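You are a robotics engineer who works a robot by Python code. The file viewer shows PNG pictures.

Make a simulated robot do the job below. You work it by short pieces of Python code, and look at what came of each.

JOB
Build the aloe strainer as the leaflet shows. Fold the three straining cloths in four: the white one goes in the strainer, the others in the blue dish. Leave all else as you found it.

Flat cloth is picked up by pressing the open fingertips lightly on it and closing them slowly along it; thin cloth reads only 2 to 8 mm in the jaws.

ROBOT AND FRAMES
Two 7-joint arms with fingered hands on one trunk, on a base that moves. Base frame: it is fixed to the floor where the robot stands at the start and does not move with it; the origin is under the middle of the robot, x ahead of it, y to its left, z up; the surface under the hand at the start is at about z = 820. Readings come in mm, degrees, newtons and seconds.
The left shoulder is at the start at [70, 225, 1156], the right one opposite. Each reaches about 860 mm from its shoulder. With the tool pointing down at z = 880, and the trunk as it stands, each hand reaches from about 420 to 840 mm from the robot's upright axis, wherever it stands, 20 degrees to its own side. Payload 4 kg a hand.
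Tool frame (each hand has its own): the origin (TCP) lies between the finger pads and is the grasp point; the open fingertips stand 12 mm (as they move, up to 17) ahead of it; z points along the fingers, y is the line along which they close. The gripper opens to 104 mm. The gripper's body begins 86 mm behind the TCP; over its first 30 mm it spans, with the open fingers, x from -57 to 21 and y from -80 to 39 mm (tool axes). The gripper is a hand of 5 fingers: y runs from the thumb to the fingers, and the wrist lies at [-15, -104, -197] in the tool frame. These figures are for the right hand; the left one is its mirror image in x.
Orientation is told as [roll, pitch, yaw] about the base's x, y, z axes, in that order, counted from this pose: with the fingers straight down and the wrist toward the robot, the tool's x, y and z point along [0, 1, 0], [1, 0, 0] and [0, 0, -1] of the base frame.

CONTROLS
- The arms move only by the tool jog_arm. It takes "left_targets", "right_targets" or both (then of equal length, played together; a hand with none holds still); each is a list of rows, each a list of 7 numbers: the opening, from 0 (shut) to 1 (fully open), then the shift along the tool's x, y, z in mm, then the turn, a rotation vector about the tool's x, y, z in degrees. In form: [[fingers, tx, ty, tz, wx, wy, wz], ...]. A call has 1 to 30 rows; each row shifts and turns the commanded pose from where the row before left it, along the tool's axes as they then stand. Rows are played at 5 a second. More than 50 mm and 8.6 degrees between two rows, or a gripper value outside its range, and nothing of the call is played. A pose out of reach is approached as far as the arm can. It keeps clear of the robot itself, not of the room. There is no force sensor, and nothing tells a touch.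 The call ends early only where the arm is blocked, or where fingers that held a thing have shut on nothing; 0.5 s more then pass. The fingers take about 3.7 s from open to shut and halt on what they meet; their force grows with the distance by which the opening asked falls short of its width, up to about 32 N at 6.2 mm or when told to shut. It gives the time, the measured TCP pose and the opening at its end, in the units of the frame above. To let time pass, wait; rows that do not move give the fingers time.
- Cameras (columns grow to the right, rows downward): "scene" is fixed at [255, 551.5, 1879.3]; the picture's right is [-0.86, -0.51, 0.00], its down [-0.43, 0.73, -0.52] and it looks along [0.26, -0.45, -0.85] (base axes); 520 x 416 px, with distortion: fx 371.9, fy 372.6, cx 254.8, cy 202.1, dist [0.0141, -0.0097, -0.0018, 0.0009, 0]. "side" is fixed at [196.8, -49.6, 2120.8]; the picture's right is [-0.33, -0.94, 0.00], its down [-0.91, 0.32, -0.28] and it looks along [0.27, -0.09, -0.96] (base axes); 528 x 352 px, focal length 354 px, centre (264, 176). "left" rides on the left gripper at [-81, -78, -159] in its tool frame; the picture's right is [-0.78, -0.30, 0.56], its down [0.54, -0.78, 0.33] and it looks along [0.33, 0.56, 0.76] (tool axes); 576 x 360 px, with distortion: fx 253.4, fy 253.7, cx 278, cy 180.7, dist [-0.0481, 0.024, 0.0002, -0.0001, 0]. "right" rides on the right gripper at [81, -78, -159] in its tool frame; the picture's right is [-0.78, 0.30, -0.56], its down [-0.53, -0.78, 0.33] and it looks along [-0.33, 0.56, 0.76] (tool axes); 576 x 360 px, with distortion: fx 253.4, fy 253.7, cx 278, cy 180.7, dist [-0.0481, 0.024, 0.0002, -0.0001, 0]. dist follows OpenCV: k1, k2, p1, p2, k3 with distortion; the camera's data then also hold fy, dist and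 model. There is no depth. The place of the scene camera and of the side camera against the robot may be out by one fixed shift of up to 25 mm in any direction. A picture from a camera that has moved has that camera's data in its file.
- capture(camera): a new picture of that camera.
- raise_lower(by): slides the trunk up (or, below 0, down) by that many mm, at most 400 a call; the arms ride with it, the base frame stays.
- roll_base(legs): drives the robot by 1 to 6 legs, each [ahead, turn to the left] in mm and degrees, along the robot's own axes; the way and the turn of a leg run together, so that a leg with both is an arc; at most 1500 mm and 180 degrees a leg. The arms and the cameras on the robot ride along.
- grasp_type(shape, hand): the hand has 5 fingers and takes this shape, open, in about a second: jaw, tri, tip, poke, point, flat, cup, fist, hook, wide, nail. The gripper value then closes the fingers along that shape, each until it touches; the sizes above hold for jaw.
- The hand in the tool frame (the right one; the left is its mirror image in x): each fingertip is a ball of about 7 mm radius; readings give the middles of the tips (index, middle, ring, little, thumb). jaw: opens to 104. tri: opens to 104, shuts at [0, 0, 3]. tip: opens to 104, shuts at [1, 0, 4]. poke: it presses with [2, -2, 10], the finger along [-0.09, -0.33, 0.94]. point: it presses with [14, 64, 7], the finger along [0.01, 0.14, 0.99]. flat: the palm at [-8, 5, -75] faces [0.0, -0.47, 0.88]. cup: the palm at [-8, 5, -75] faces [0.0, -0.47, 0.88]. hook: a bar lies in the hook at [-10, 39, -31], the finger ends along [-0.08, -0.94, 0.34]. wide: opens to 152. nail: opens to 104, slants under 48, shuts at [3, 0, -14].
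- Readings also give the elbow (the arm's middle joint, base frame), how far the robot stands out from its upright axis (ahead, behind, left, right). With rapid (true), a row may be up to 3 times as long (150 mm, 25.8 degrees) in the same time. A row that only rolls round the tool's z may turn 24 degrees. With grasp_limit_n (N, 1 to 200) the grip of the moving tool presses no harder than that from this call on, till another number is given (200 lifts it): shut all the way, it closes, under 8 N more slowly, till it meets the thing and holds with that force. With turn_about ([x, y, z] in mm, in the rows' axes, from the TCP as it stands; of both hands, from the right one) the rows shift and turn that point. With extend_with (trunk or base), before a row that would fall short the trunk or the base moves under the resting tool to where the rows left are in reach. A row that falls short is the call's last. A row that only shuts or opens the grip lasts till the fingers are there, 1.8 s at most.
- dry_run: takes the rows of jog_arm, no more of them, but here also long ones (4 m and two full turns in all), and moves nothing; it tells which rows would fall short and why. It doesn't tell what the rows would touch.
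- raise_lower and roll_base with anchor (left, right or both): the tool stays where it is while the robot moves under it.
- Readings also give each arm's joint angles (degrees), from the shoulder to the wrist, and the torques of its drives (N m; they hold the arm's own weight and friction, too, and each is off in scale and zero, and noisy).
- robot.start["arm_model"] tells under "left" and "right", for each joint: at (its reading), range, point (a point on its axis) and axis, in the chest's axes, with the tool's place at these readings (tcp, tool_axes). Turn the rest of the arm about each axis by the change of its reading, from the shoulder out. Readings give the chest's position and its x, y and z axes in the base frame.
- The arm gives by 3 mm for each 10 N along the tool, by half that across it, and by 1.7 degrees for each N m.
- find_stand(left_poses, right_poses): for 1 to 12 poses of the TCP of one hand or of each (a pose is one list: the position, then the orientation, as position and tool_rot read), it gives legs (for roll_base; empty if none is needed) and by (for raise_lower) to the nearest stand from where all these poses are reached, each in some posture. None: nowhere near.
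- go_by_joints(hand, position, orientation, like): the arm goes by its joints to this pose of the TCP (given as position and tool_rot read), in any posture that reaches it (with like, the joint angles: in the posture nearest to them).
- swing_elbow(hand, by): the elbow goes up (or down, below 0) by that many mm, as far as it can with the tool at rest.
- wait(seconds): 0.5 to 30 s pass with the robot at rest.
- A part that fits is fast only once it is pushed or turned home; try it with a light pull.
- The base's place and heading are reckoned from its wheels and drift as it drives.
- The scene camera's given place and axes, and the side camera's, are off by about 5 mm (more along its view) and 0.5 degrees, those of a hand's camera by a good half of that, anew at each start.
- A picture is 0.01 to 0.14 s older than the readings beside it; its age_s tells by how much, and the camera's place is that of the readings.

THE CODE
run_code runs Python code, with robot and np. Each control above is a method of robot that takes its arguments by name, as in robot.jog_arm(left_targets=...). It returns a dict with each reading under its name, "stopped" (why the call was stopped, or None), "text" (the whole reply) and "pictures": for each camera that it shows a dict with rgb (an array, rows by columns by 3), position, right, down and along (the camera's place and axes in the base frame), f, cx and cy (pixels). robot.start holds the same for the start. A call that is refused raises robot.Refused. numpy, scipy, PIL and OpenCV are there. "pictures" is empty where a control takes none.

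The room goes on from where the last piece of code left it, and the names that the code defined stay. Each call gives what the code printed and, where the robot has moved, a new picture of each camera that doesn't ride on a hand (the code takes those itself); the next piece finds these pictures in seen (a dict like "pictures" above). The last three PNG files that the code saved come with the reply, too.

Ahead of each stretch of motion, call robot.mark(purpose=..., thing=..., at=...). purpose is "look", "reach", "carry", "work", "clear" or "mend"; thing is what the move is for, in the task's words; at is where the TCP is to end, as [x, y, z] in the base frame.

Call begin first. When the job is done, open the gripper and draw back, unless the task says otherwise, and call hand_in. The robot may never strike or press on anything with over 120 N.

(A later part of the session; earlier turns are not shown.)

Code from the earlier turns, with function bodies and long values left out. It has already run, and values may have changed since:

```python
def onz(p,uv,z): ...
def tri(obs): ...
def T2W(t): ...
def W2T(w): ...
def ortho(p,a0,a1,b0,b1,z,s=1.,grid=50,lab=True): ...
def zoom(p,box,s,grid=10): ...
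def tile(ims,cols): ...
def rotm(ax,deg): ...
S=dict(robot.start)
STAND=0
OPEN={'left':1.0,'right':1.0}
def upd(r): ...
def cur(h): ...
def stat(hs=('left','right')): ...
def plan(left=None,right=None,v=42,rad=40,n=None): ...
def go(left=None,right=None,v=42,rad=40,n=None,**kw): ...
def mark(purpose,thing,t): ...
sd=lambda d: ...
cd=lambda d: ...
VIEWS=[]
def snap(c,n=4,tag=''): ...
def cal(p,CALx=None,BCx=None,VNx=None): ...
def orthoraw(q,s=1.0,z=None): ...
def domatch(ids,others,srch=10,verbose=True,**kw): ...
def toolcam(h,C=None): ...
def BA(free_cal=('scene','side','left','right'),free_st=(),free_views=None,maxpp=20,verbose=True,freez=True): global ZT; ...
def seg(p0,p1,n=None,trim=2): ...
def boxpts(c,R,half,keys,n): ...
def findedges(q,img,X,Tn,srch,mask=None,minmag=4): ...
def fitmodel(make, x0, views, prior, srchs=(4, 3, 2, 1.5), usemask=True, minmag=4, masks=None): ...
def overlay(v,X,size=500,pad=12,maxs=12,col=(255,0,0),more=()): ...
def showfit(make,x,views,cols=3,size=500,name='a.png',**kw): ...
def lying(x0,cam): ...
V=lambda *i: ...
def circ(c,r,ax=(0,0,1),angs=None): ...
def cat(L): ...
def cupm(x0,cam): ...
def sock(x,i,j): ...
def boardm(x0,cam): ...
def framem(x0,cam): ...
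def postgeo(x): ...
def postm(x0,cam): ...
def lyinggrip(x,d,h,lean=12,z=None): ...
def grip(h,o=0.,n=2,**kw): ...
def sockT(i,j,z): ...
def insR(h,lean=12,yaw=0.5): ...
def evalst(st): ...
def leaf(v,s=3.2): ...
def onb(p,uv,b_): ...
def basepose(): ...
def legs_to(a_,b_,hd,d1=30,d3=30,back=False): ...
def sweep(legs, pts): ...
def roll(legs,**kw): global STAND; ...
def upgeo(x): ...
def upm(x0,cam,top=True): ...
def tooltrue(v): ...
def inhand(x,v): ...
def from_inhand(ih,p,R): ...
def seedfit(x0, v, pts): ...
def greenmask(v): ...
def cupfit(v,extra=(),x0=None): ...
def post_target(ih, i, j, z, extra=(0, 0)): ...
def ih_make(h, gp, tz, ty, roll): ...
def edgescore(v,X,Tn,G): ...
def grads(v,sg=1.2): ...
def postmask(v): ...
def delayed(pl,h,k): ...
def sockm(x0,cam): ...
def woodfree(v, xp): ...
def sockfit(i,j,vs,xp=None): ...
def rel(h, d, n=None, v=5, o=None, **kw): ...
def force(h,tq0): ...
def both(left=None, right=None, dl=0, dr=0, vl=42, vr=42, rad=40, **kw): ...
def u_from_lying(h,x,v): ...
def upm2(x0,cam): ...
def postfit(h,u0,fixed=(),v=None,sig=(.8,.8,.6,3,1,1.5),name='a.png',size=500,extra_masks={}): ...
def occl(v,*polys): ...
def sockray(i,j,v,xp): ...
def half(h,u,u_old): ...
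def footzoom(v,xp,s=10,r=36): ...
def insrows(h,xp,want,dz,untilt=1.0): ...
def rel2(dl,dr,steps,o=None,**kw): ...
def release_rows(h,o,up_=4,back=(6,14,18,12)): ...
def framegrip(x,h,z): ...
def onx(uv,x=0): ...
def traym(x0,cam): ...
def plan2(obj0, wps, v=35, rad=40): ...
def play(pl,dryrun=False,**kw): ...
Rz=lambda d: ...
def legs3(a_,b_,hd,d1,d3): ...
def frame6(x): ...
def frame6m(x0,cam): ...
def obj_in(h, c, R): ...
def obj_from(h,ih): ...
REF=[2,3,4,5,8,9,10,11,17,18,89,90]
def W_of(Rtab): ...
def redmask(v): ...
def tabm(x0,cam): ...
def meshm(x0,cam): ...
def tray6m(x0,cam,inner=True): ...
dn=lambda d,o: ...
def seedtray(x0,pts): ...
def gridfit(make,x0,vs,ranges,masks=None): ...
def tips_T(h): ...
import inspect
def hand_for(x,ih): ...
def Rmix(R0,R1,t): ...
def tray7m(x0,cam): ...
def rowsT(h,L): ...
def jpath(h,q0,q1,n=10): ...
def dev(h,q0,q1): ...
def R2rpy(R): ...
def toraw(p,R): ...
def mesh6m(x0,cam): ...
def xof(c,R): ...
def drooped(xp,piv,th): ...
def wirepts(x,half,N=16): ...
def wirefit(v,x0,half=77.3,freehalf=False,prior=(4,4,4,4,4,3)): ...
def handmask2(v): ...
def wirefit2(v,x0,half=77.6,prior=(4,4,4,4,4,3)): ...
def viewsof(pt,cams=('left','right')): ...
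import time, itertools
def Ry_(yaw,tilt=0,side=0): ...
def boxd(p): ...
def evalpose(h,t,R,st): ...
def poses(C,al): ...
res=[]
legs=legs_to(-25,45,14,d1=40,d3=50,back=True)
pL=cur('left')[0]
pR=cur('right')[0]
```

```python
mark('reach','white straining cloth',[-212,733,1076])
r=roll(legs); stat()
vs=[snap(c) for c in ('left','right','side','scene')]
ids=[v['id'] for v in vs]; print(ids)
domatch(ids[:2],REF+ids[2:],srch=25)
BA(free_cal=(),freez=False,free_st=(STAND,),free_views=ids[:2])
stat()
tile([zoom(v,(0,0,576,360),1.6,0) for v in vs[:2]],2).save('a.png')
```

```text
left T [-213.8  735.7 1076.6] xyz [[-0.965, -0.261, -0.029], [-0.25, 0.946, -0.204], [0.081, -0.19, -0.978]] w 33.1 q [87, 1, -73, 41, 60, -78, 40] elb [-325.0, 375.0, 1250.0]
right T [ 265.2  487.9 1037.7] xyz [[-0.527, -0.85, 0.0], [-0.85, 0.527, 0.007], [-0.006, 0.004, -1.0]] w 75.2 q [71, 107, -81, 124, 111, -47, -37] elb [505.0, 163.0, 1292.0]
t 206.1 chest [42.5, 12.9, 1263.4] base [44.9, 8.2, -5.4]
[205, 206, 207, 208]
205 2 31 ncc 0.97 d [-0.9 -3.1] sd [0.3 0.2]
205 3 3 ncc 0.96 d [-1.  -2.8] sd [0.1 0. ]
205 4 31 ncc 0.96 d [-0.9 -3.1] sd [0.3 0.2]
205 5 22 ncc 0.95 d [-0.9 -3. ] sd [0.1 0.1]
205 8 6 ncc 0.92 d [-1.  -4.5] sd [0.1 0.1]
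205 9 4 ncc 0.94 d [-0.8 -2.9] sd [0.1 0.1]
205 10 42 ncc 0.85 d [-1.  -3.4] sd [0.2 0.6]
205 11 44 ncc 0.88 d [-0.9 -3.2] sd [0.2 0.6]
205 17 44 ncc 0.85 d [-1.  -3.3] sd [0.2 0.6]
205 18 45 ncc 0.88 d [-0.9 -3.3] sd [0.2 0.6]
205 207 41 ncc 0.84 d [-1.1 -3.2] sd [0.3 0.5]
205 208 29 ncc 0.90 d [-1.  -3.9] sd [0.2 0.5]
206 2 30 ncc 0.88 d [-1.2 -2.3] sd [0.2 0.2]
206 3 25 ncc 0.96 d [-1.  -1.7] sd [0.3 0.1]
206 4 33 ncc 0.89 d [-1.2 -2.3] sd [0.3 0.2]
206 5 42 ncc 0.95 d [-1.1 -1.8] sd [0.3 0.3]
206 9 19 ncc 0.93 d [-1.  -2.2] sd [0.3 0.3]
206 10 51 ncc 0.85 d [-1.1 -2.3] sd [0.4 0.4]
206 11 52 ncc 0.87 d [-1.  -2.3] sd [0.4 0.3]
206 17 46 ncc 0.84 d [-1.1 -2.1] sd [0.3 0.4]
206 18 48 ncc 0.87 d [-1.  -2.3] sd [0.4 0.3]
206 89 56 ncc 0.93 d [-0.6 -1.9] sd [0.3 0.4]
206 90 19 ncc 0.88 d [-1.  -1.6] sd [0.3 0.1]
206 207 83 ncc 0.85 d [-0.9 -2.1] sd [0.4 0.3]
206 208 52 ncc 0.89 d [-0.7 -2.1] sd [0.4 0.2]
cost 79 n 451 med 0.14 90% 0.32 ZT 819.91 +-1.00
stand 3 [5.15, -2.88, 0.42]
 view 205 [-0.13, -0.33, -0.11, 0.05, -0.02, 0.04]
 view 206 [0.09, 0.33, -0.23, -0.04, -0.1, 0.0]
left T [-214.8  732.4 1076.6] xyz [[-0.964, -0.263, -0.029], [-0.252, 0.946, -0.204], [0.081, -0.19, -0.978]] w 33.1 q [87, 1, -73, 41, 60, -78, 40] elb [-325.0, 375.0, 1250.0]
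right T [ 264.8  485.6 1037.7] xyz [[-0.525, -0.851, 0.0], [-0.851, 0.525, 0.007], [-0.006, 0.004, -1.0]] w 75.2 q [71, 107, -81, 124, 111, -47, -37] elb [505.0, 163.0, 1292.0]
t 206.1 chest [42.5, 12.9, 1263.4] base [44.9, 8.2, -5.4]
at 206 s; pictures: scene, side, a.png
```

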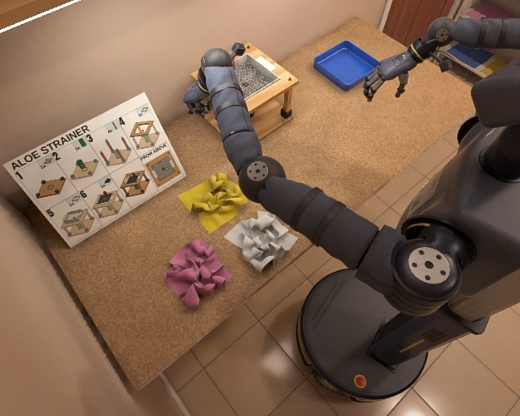

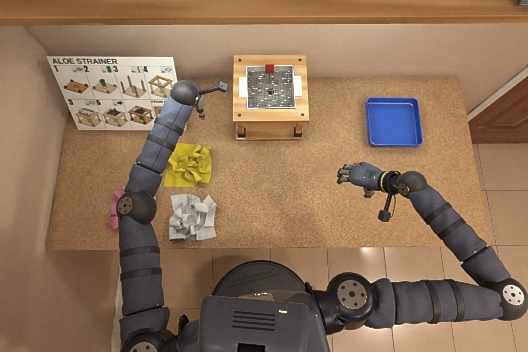

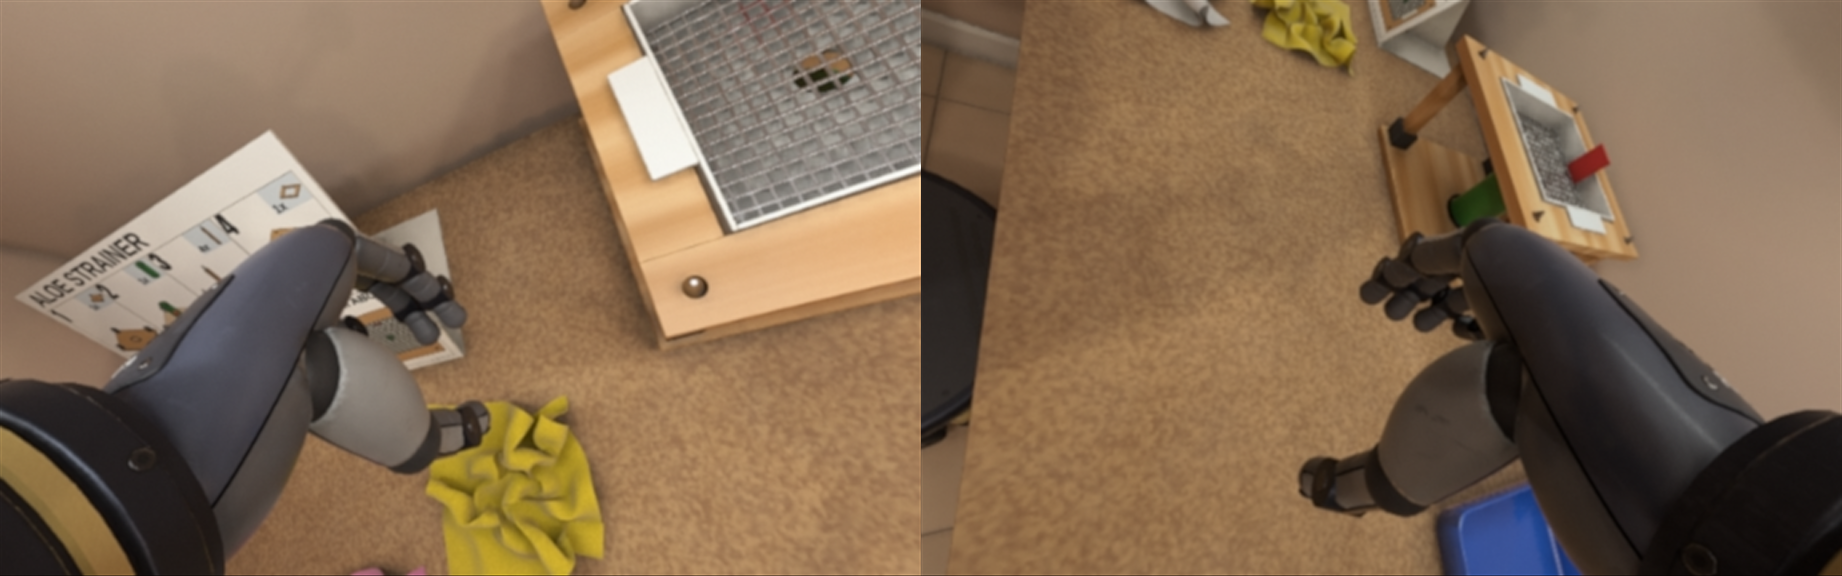

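```python
mark('reach','white straining cloth',[-221,470,832])
upd(robot.grasp_type(shape='tri',hand='right')); OPEN['right']=S['right_width']/104; print(S['right_width'],S['right_fingertips'])
OPEN['right']=min(1.,OPEN['right'])
wl=[(np.array([-372,495,935.]),Ry_(88),.38)]
wr=[(np.array([-60,455,975.]),Ry_(138),.55),(np.array([-205,465,905.]),Ry_(135),.38)]
pl=plan(left=wl,right=wr,v=42,rad=60)
if play(pl,True):
    play(pl)
    vs=[snap(c) for c in ('left','right','side','scene')]
    print([v['id'] for v in vs]); stat()
    tile([zoom(v,(0,0,576,360),1.6,0) for v in vs[:2]],2).save('a.png')
    tile([ortho(cal(v),-400,-150,400,560,822,3.6,20) for v in vs[:2]],2).save('b.png')
```

```text
99.4 [[8.8, 59.1, 3.1], [-9.5, 58.7, 3.9], [-25.2, -8.2, -50.0], [-37.2, -10.2, -56.0], [-0.4, -59.0, 1.2]]
14 every row is in reach
left track: max err 0.0 min margin 27 q end [ 57  60 -75 114  45 -56  45] elbow end [-566.  138. 1170.] min elbow z 1170
right track: max err 0.0 min margin 4 q end [ 55  17 -82 107  26 -75  58] elbow end [ 187.  440. 1081.] min elbow z 1081
left at [-372.5  494.7  934.8] off [-0.5 -0.3 -0.2] ang 0.1 w 37.1 q [59, 61, -76, 114, 45, -55, 46] elb [-568.0, 137.0, 1174.0]
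right at [-205.6  464.9  905.1] off [-0.6 -0.1  0.1] ang 0.4 w 38.2 q [59, 17, -86, 107, 28, -74, 61] elb [187.0, 443.0, 1097.0]
[209, 210, 211, 212]
left T [-372.5  494.7  934.8] xyz [[-0.999, 0.035, -0.002], [0.035, 0.999, 0.002], [0.002, 0.002, -1.0]] w 37.1 q [59, 61, -76, 114, 45, -55, 46] elb [-568.0, 137.0, 1174.0]
right T [-205.6  464.9  905.1] xyz [[-0.706, -0.709, -0.003], [-0.709, 0.706, -0.005], [0.006, -0.001, -1.0]] w 38.2 q [59, 17, -86, 107, 28, -74, 61] elb [187.0, 443.0, 1097.0]
t 210.3 chest [42.7, 13.0, 1262.5] base [44.9, 8.2, -5.5]
at 210 s; pictures: scene, side, a.png, b.png
```

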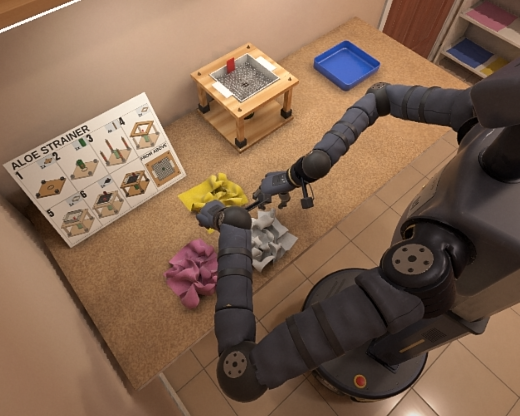

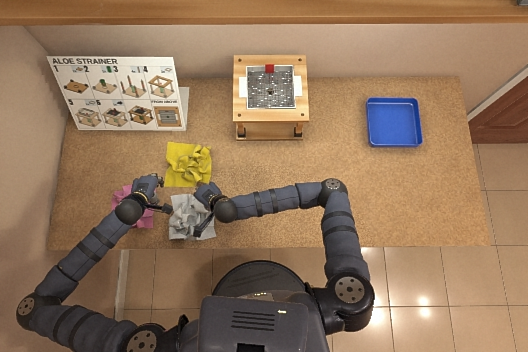

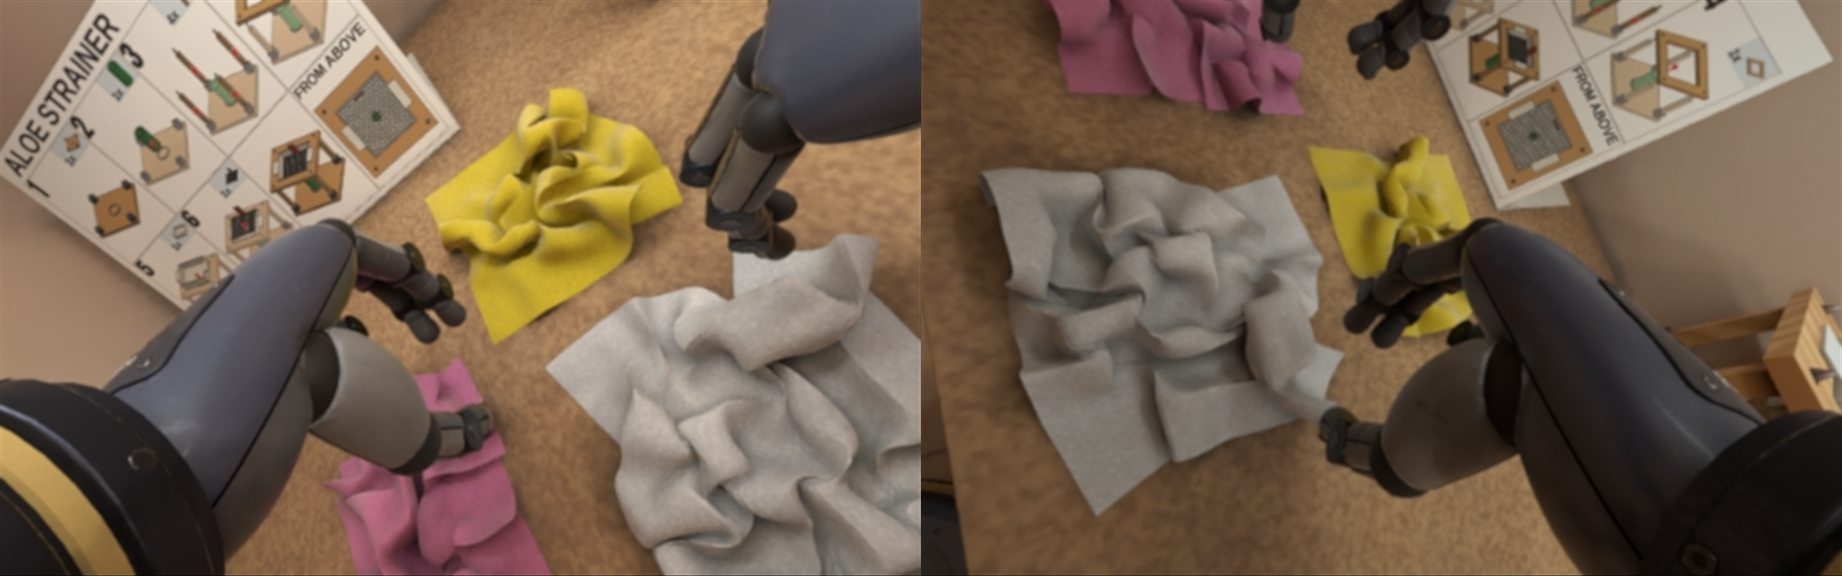

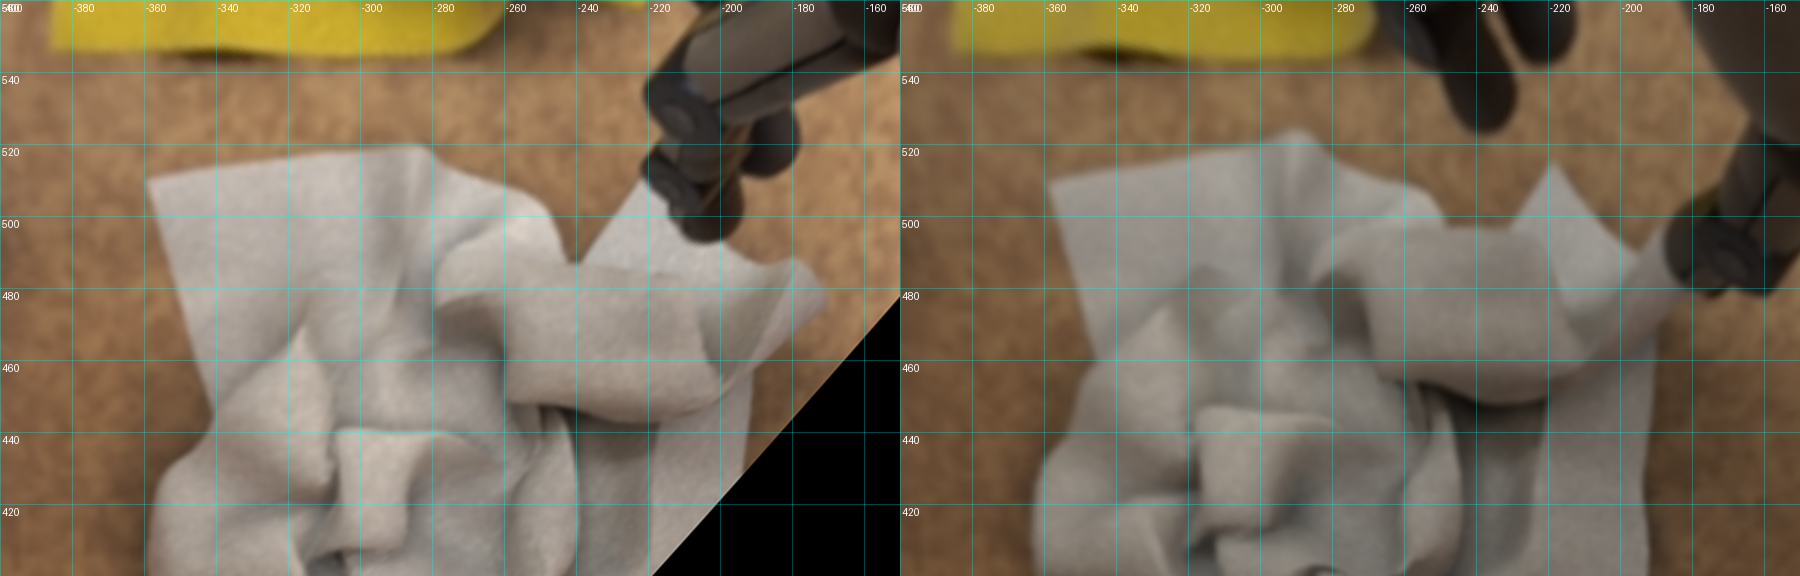

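```python
tile([zoom(VIEWS[209],(410,120,576,260),5.4,20),zoom(VIEWS[210],(170,150,300,290),5.4,20)],2).save('a.png')
tile([zoom(VIEWS[2],(300,290,400,360),6,20),zoom(VIEWS[179] if 0 else VIEWS[206],(130,0,230,70),6,20),zoom(VIEWS[208],(255,200,305,235),12,10)],3).save('b.png')
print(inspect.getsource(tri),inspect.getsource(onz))
```

```text
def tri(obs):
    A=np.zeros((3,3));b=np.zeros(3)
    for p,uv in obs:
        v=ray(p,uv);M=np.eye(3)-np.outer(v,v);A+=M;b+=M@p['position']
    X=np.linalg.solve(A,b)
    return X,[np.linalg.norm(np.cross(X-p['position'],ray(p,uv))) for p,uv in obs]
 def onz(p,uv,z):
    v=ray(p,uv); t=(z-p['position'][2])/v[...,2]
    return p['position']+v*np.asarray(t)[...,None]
at 210 s; pictures: a.png, b.png
```

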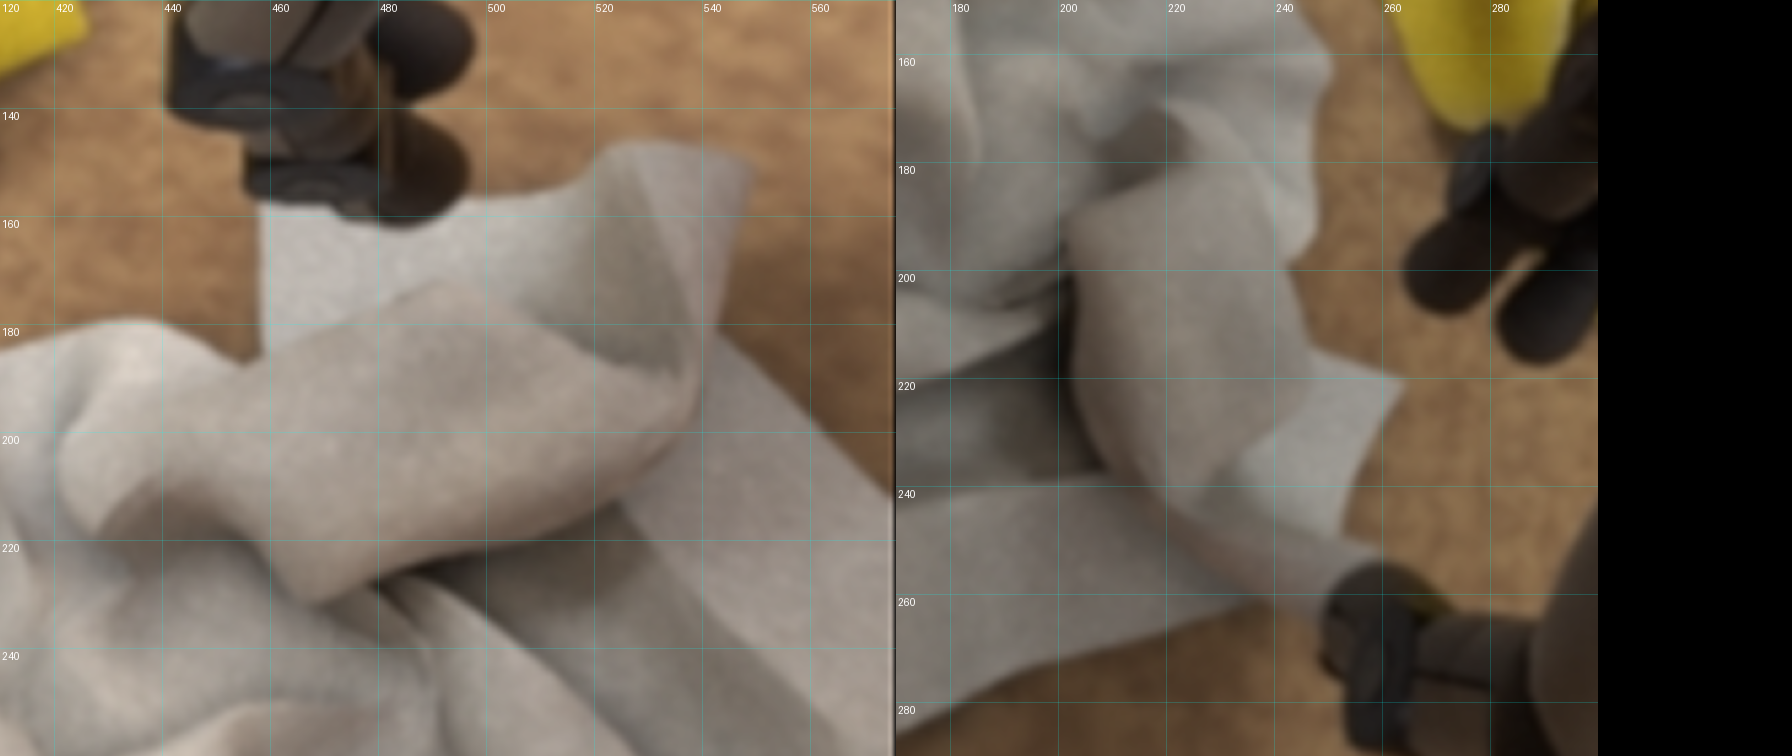

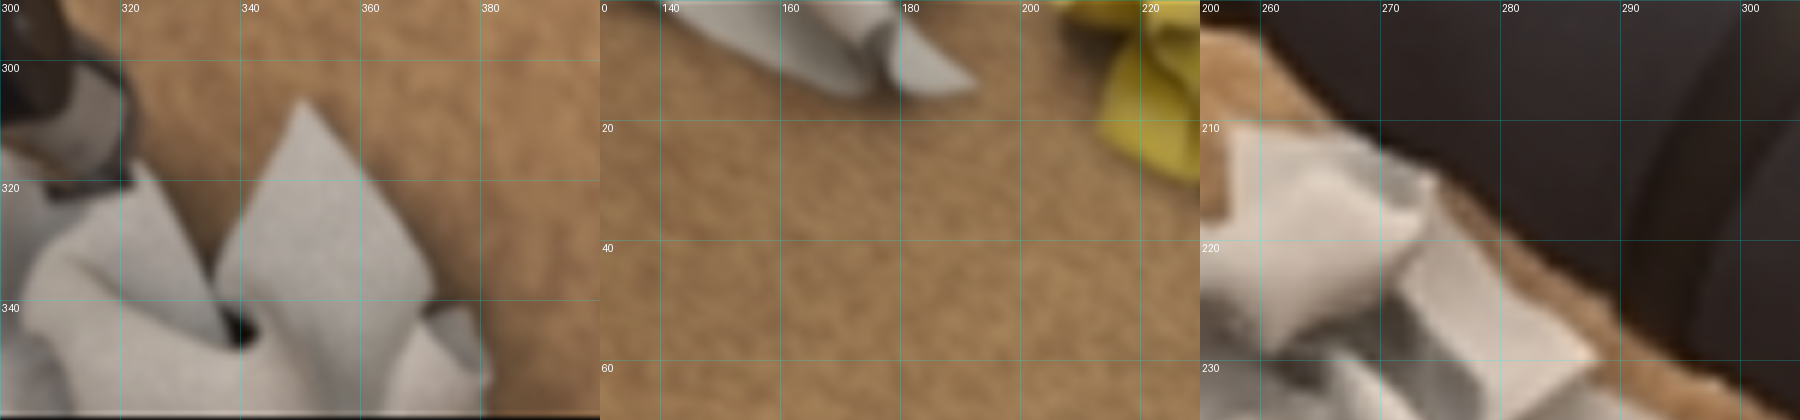

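```python
pg=np.array([-215.5,486.5,830.6]); R=Ry_(135)
mark('reach','white straining cloth',pg)
go(right=[(pg+[0,3,35],R,.16),(pg+[0,0,7],R,.15)],v=22,rad=15)
tqR=np.array(S['right_joint torques']); print(S['right_fingertips'])
v1=snap('right'); v1l=snap('left')
p=cur('right')[0]
upd(robot.jog_arm(right_targets=rowsT('right',[(.15,(pg-p)*.6),(.15,(pg-p)*.4)])))
print(cur('right')[0],force('right',tqR),S['right_fingertips'],S['right_width'])
v2=snap('right'); v2l=snap('left')
tile([zoom(v1,(200,140,380,320),2.7,0),zoom(v1l,(400,60,576,236),2.7,0),zoom(v2,(200,140,380,320),2.7,0),zoom(v2l,(400,60,576,236),2.7,0)],4).save('a.png')
```

```text
right at [-215.7  486.2  836.9] off [-0.2 -0.3 -0.7] ang 0.5 w 15.1 q [54, 15, -89, 95, 23, -62, 60]
[[8.0, 15.3, 4.3], [-8.6, 12.8, 4.4], [-25.6, -7.0, -57.1], [-36.4, -8.6, -63.1], [0.4, -12.5, 2.4]]
[-215.7  486.5  832.9] [ 2.2 -0.3  6.4] [[9.3, 14.8, 3.1], [-9.3, 14.2, 4.2], [-24.4, -6.5, -55.1], [-37.6, -7.9, -61.1], [0.4, -16.0, 3.0]] 15.8
at 213 s; pictures: scene, side, a.png
```

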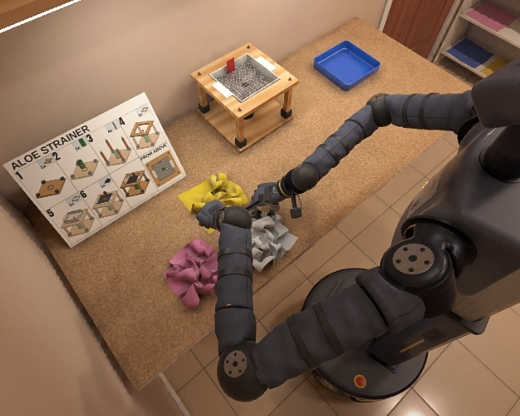

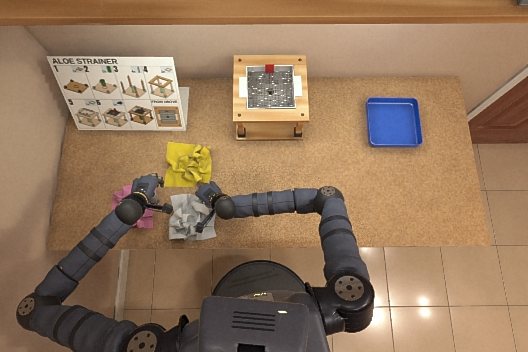

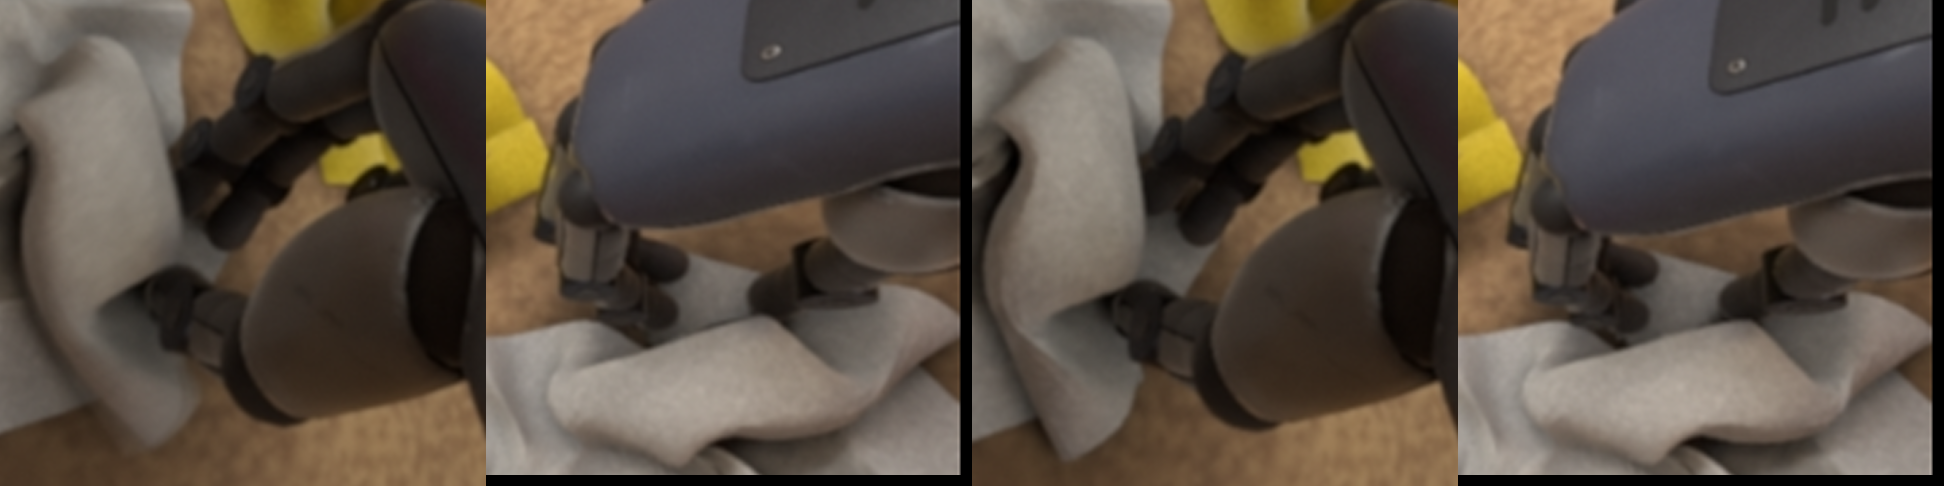

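```python
grip('right',0.,2,grasp_limit_n=7)
print(force('right',tqR),S['t'])
v1=snap('right'); v1l=snap('left')
tile([zoom(v1,(200,140,380,320),4.5,0),zoom(v1l,(400,60,576,236),4.5,0)],2).save('a.png')
```

```text
right width 0.0 tips [[9.3, 1.8, 4.2], [-8.8, -0.1, 4.7], [0.1, -5.1, 3.7]] at [-215.5  486.6  832.8]
[ 1.1 -0.2  5.1] 214.9
at 215 s; pictures: scene, side, a.png
```

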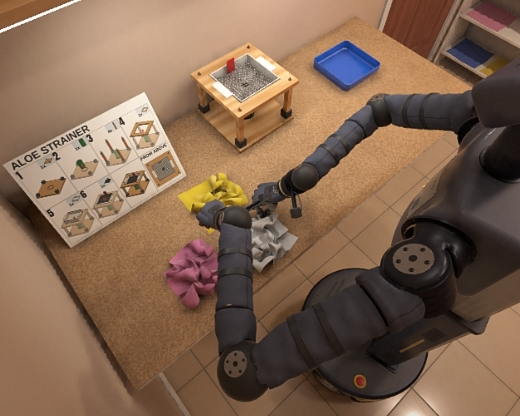

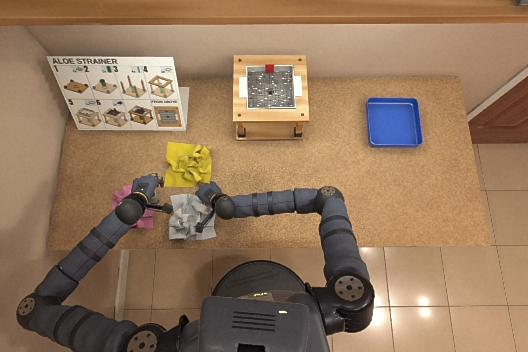

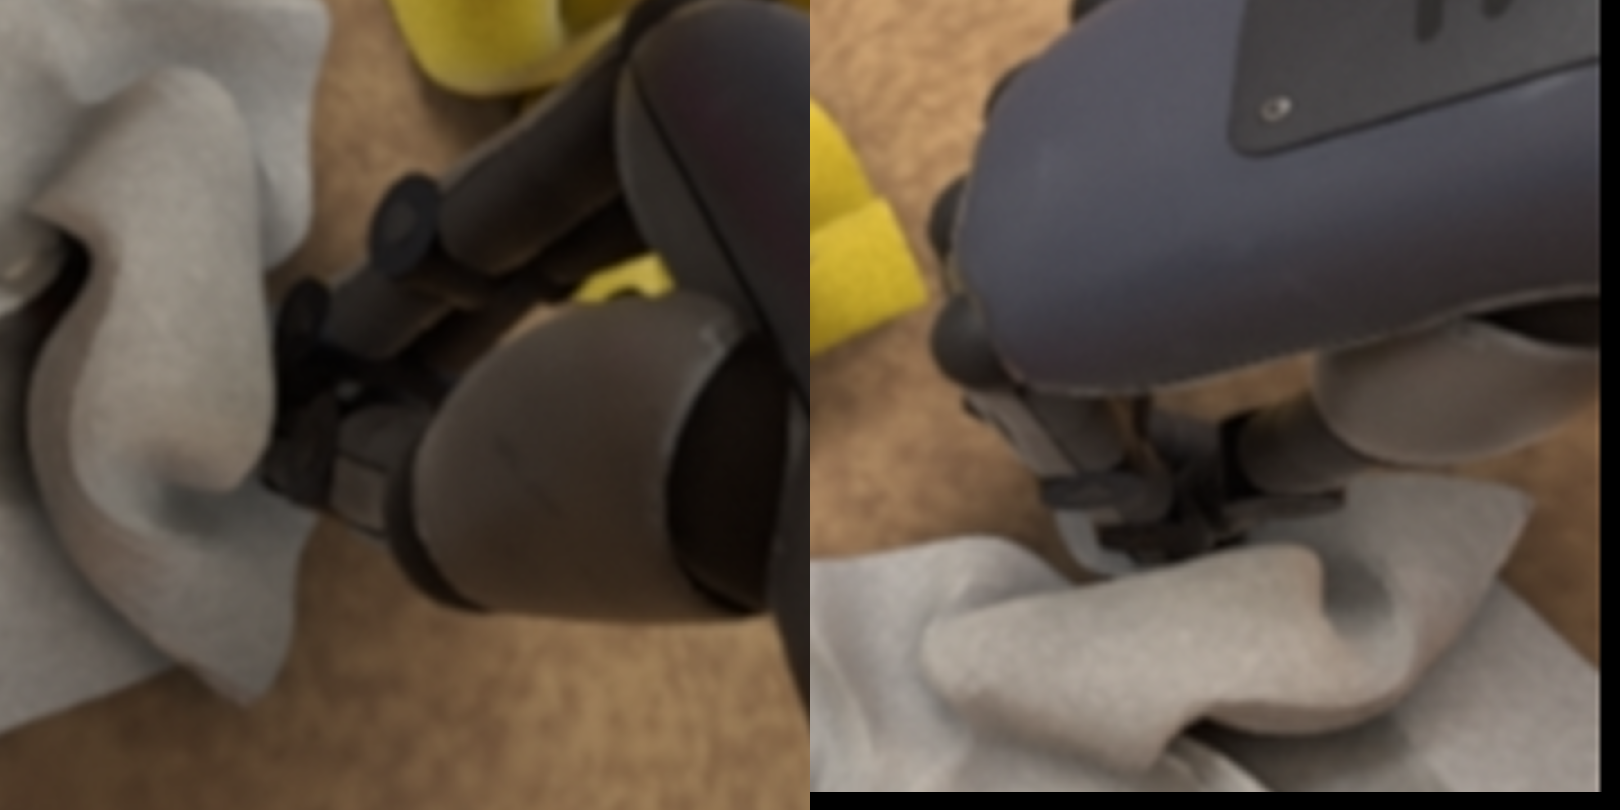

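```python
def rowsTR(h,L):
    # rows of (opening, shift in table coordinates, turn about the vertical in degrees), from the commanded pose
    R=cur(h)[1]; out=[]
    for oo,d,t in L:
        w=R.T@np.array([0,0,t]); out.append([float(oo)]+[float(v) for v in R.T@T2W(np.array(d,float))]+[float(v) for v in w]); R=rotm([0,0,1],t)@R
    return out
mark('work','white straining cloth',[-150,512,831])
upd(robot.jog_arm(right_targets=rowsTR('right',[(0,[3,4,.3],0),(0,[8,7,0],-3),(0,[13,6,0],-4),(0,[16,4,0],-5),(0,[15,3,0],-5),(0,[10,2,0],-3)])))
print(cur('right')[0],force('right',tqR),S['right_fingertips'])
vs=[snap(c) for c in ('left','right','side','scene')]
print([v['id'] for v in vs])
tile([zoom(v,(0,0,576,360),1.6,0) for v in vs[:2]],2).save('a.png')
tile([ortho(cal(v),-400,-80,330,580,822,2.8,20) for v in vs[1:3]],2).save('b.png')
```

```text
[-150.6  512.4  832.8] [-2.3  0.5  4.6] [[9.3, 1.8, 4.2], [-8.8, -0.1, 4.7], [-25.4, -5.1, -65.6], [-37.1, -5.4, -70.6], [1.0, -4.4, 3.0]]
[219, 220, 221, 222]
at 217 s; pictures: scene, side, a.png, b.png
```

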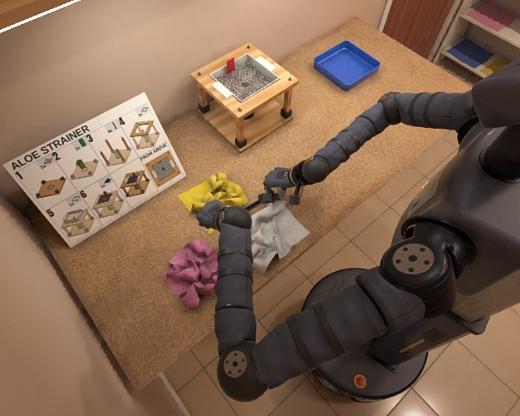

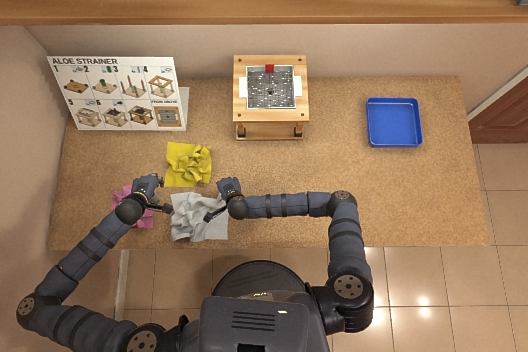

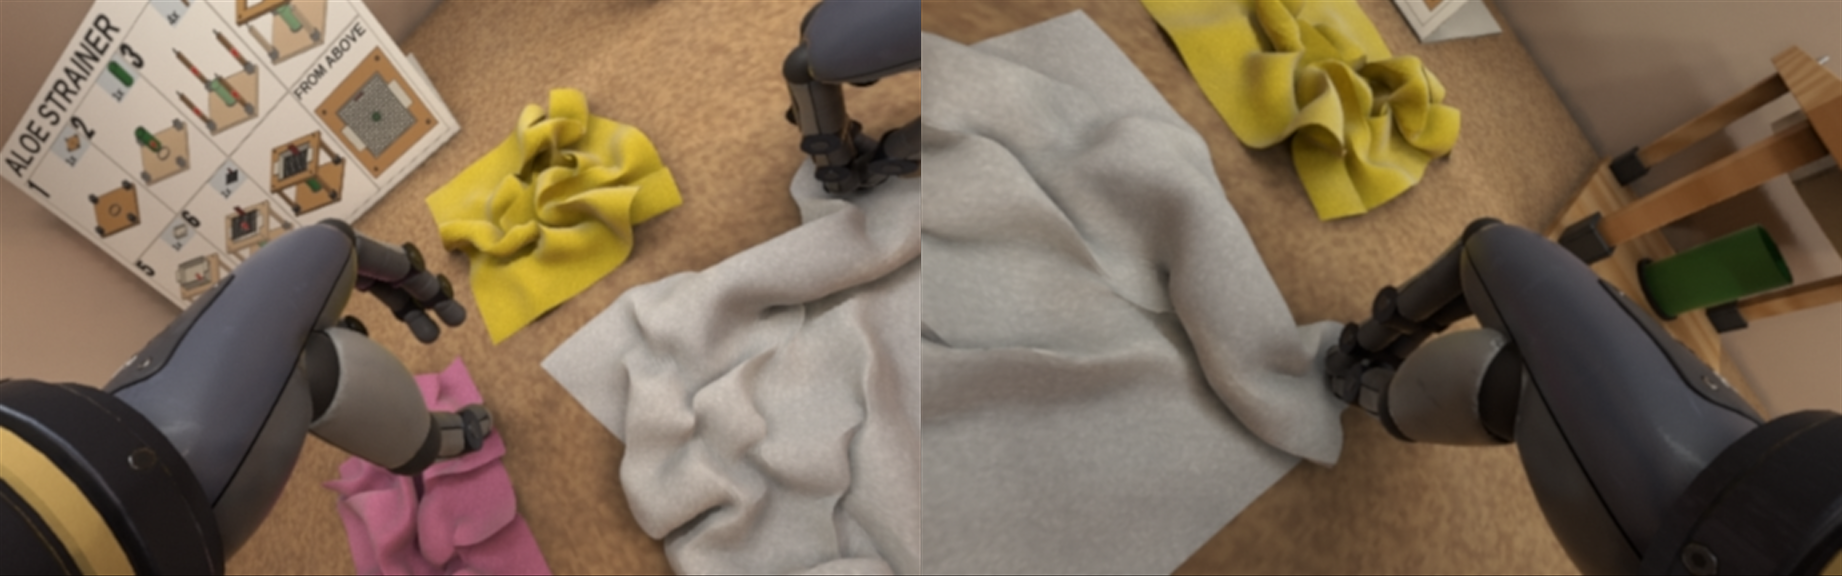

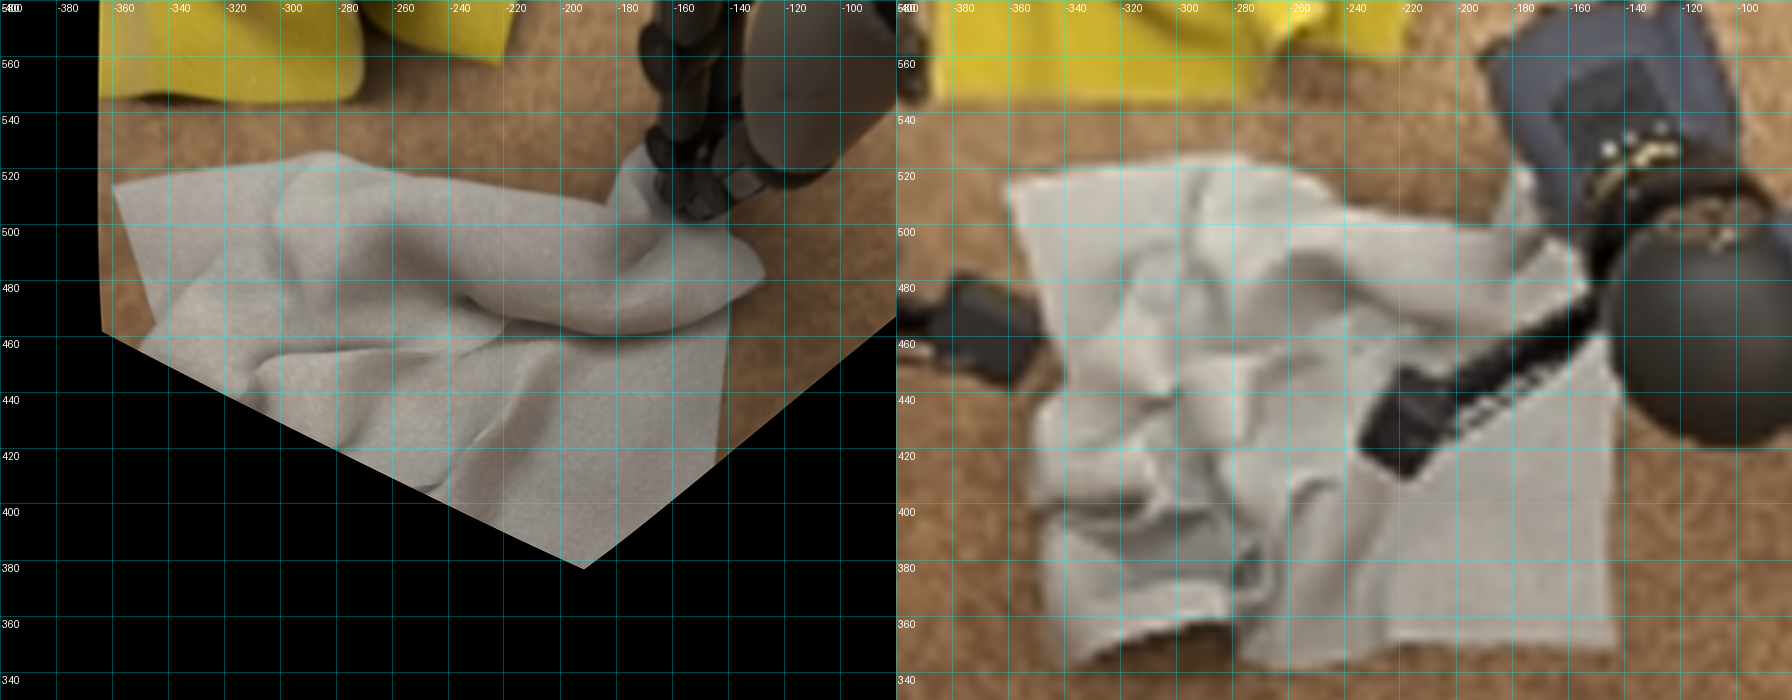

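```python
mark('work','white straining cloth',[-115,562,831])
upd(robot.jog_arm(right_targets=rowsTR('right',[(0,[3,7,0],-2),(0,[7,13,0],-4),(0,[10,14,0],-4),(0,[10,11,0],-4),(0,[6,5,0],-2)])))
print(cur('right')[0],force('right',tqR),S['right_fingertips'])
vs=[snap(c) for c in ('left','right','side','scene')]
print([v['id'] for v in vs])
tile([zoom(v,(0,0,576,360),1.6,0) for v in vs[:2]],2).save('a.png')
tile([ortho(cal(v),-400,-60,330,620,822,2.6,20) for v in vs[1:3]],2).save('b.png')
```

```text
[-114.4  562.4  832.7] [-3.6  0.7  2.7] [[9.3, 1.8, 4.2], [-8.8, -0.1, 4.7], [-25.4, -5.1, -65.6], [-37.1, -5.4, -70.6], [1.0, -4.4, 3.0]]
[223, 224, 225, 226]
at 218 s; pictures: scene, side, a.png, b.png
```

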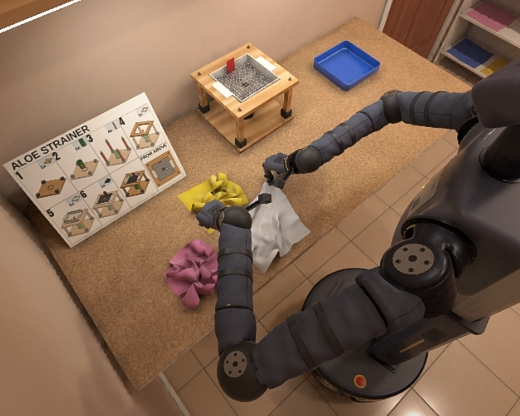

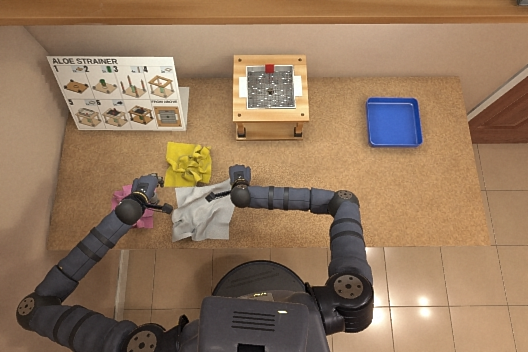

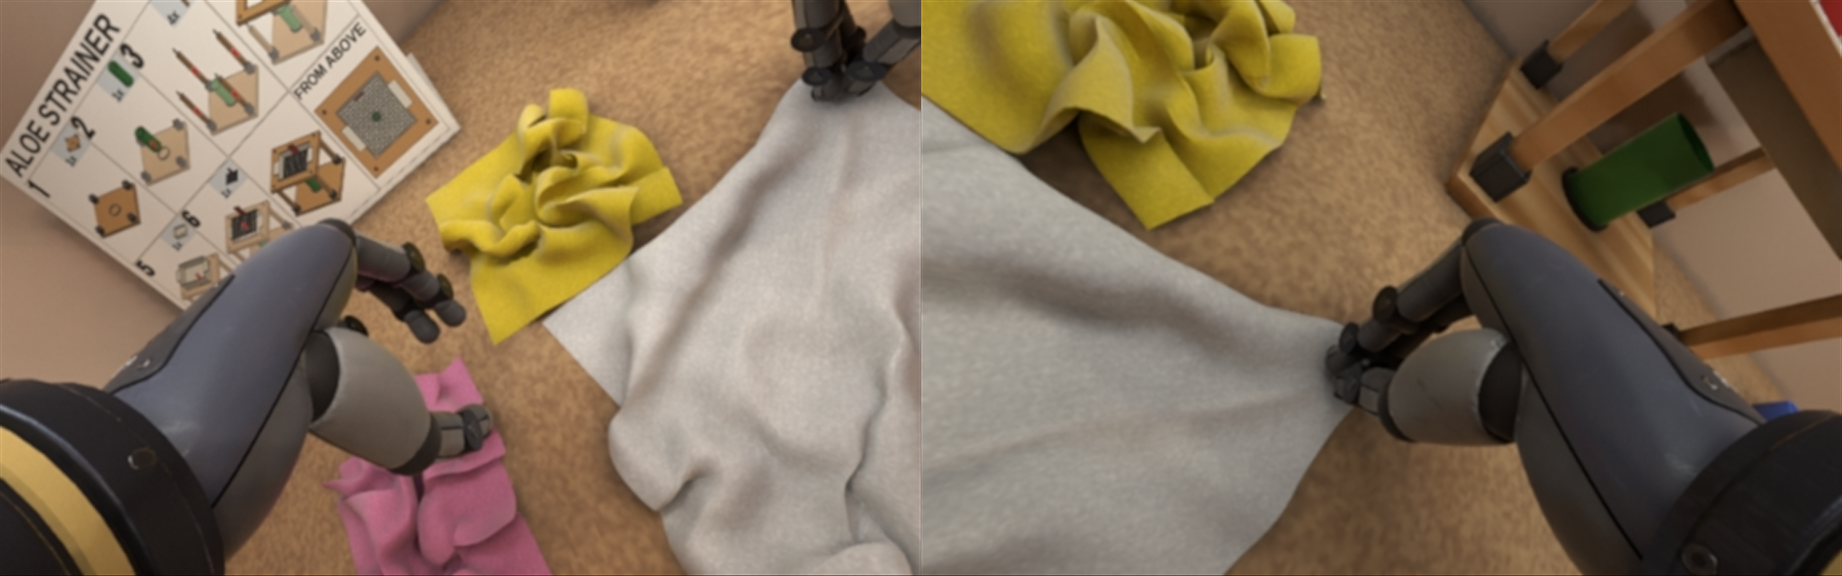

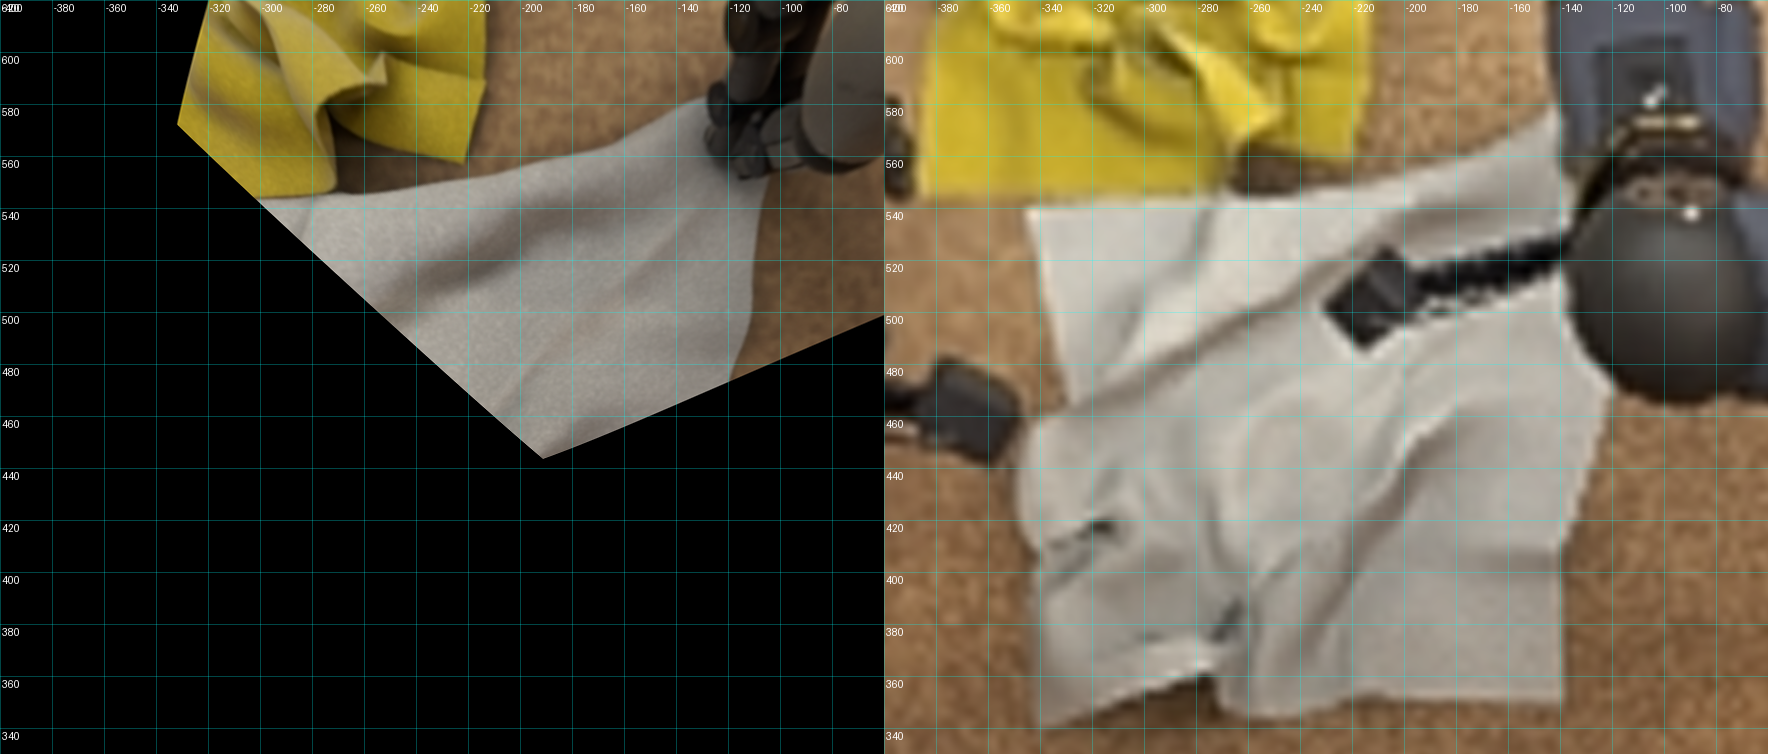

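```python
p,R=cur('right')
oc=50/104
mark('reach','white straining cloth',[-119,553,831])
wl=[(np.array([-324,504,875.]),Ry_(91),oc),(np.array([-323,504,848.]),Ry_(91),oc)]
wr=[(p+[0,0,9],R,.1),(np.array([-119,551,848.]),Ry_(106),oc)]
pl=plan(left=wl,right=wr,v=18,rad=8,n=8)
for h in pl: print([round(r[0],2) for r in pl[h][0]])
if play(pl,True):
    play(pl)
    vs=[snap(c) for c in ('left','right','side','scene')]
    print([v['id'] for v in vs],S['left_fingertips'],S['right_fingertips'])
    tile([zoom(v,(0,0,576,360),1.6,0) for v in vs[:2]],2).save('a.png')
    tile([ortho(cal(vs[0]),-380,-260,450,570,822,6,10),ortho(cal(vs[1]),-180,-60,500,620,822,6,10)],2).save('b.png')
```

```text
[0.39, 0.41, 0.43, 0.45, 0.48, 0.48, 0.48, 0.48]
[0.04, 0.11, 0.19, 0.27, 0.34, 0.41, 0.46, 0.48]
8 every row is in reach
left track: max err 0.0 min margin 30 q end [ 44  48 -72 107  28 -57  54] elbow end [-528.  161. 1099.] min elbow z 1099
right track: max err 0.0 min margin 35 q end [ 48  24 -78 100  16 -78  74] elbow end [ 232.  417. 1059.] min elbow z 1059
left at [-323.   504.5  847.7] off [ 0.   0.5 -0.3] ang 0.2 w 47.5 q [51, 49, -80, 107, 28, -54, 59] elb [-535.0, 170.0, 1120.0]
right at [-118.8  551.8  847.1] off [ 0.2  0.8 -0.9] ang 0.4 w 47.9 q [51, 24, -82, 100, 18, -77, 77] elb [234.0, 420.0, 1071.0]
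[227, 228, 229, 230] [[-8.6, 31.6, 3.4], [9.1, 32.0, 4.2], [25.1, -7.0, -56.0], [35.9, -8.4, -61.6], [1.6, -32.9, 2.9]] [[9.2, 32.1, 3.8], [-8.9, 32.0, 3.7], [-25.2, -7.5, -54.8], [-37.5, -8.4, -62.2], [-1.1, -33.8, 2.2]]
at 220 s; pictures: scene, side, a.png, b.png
```

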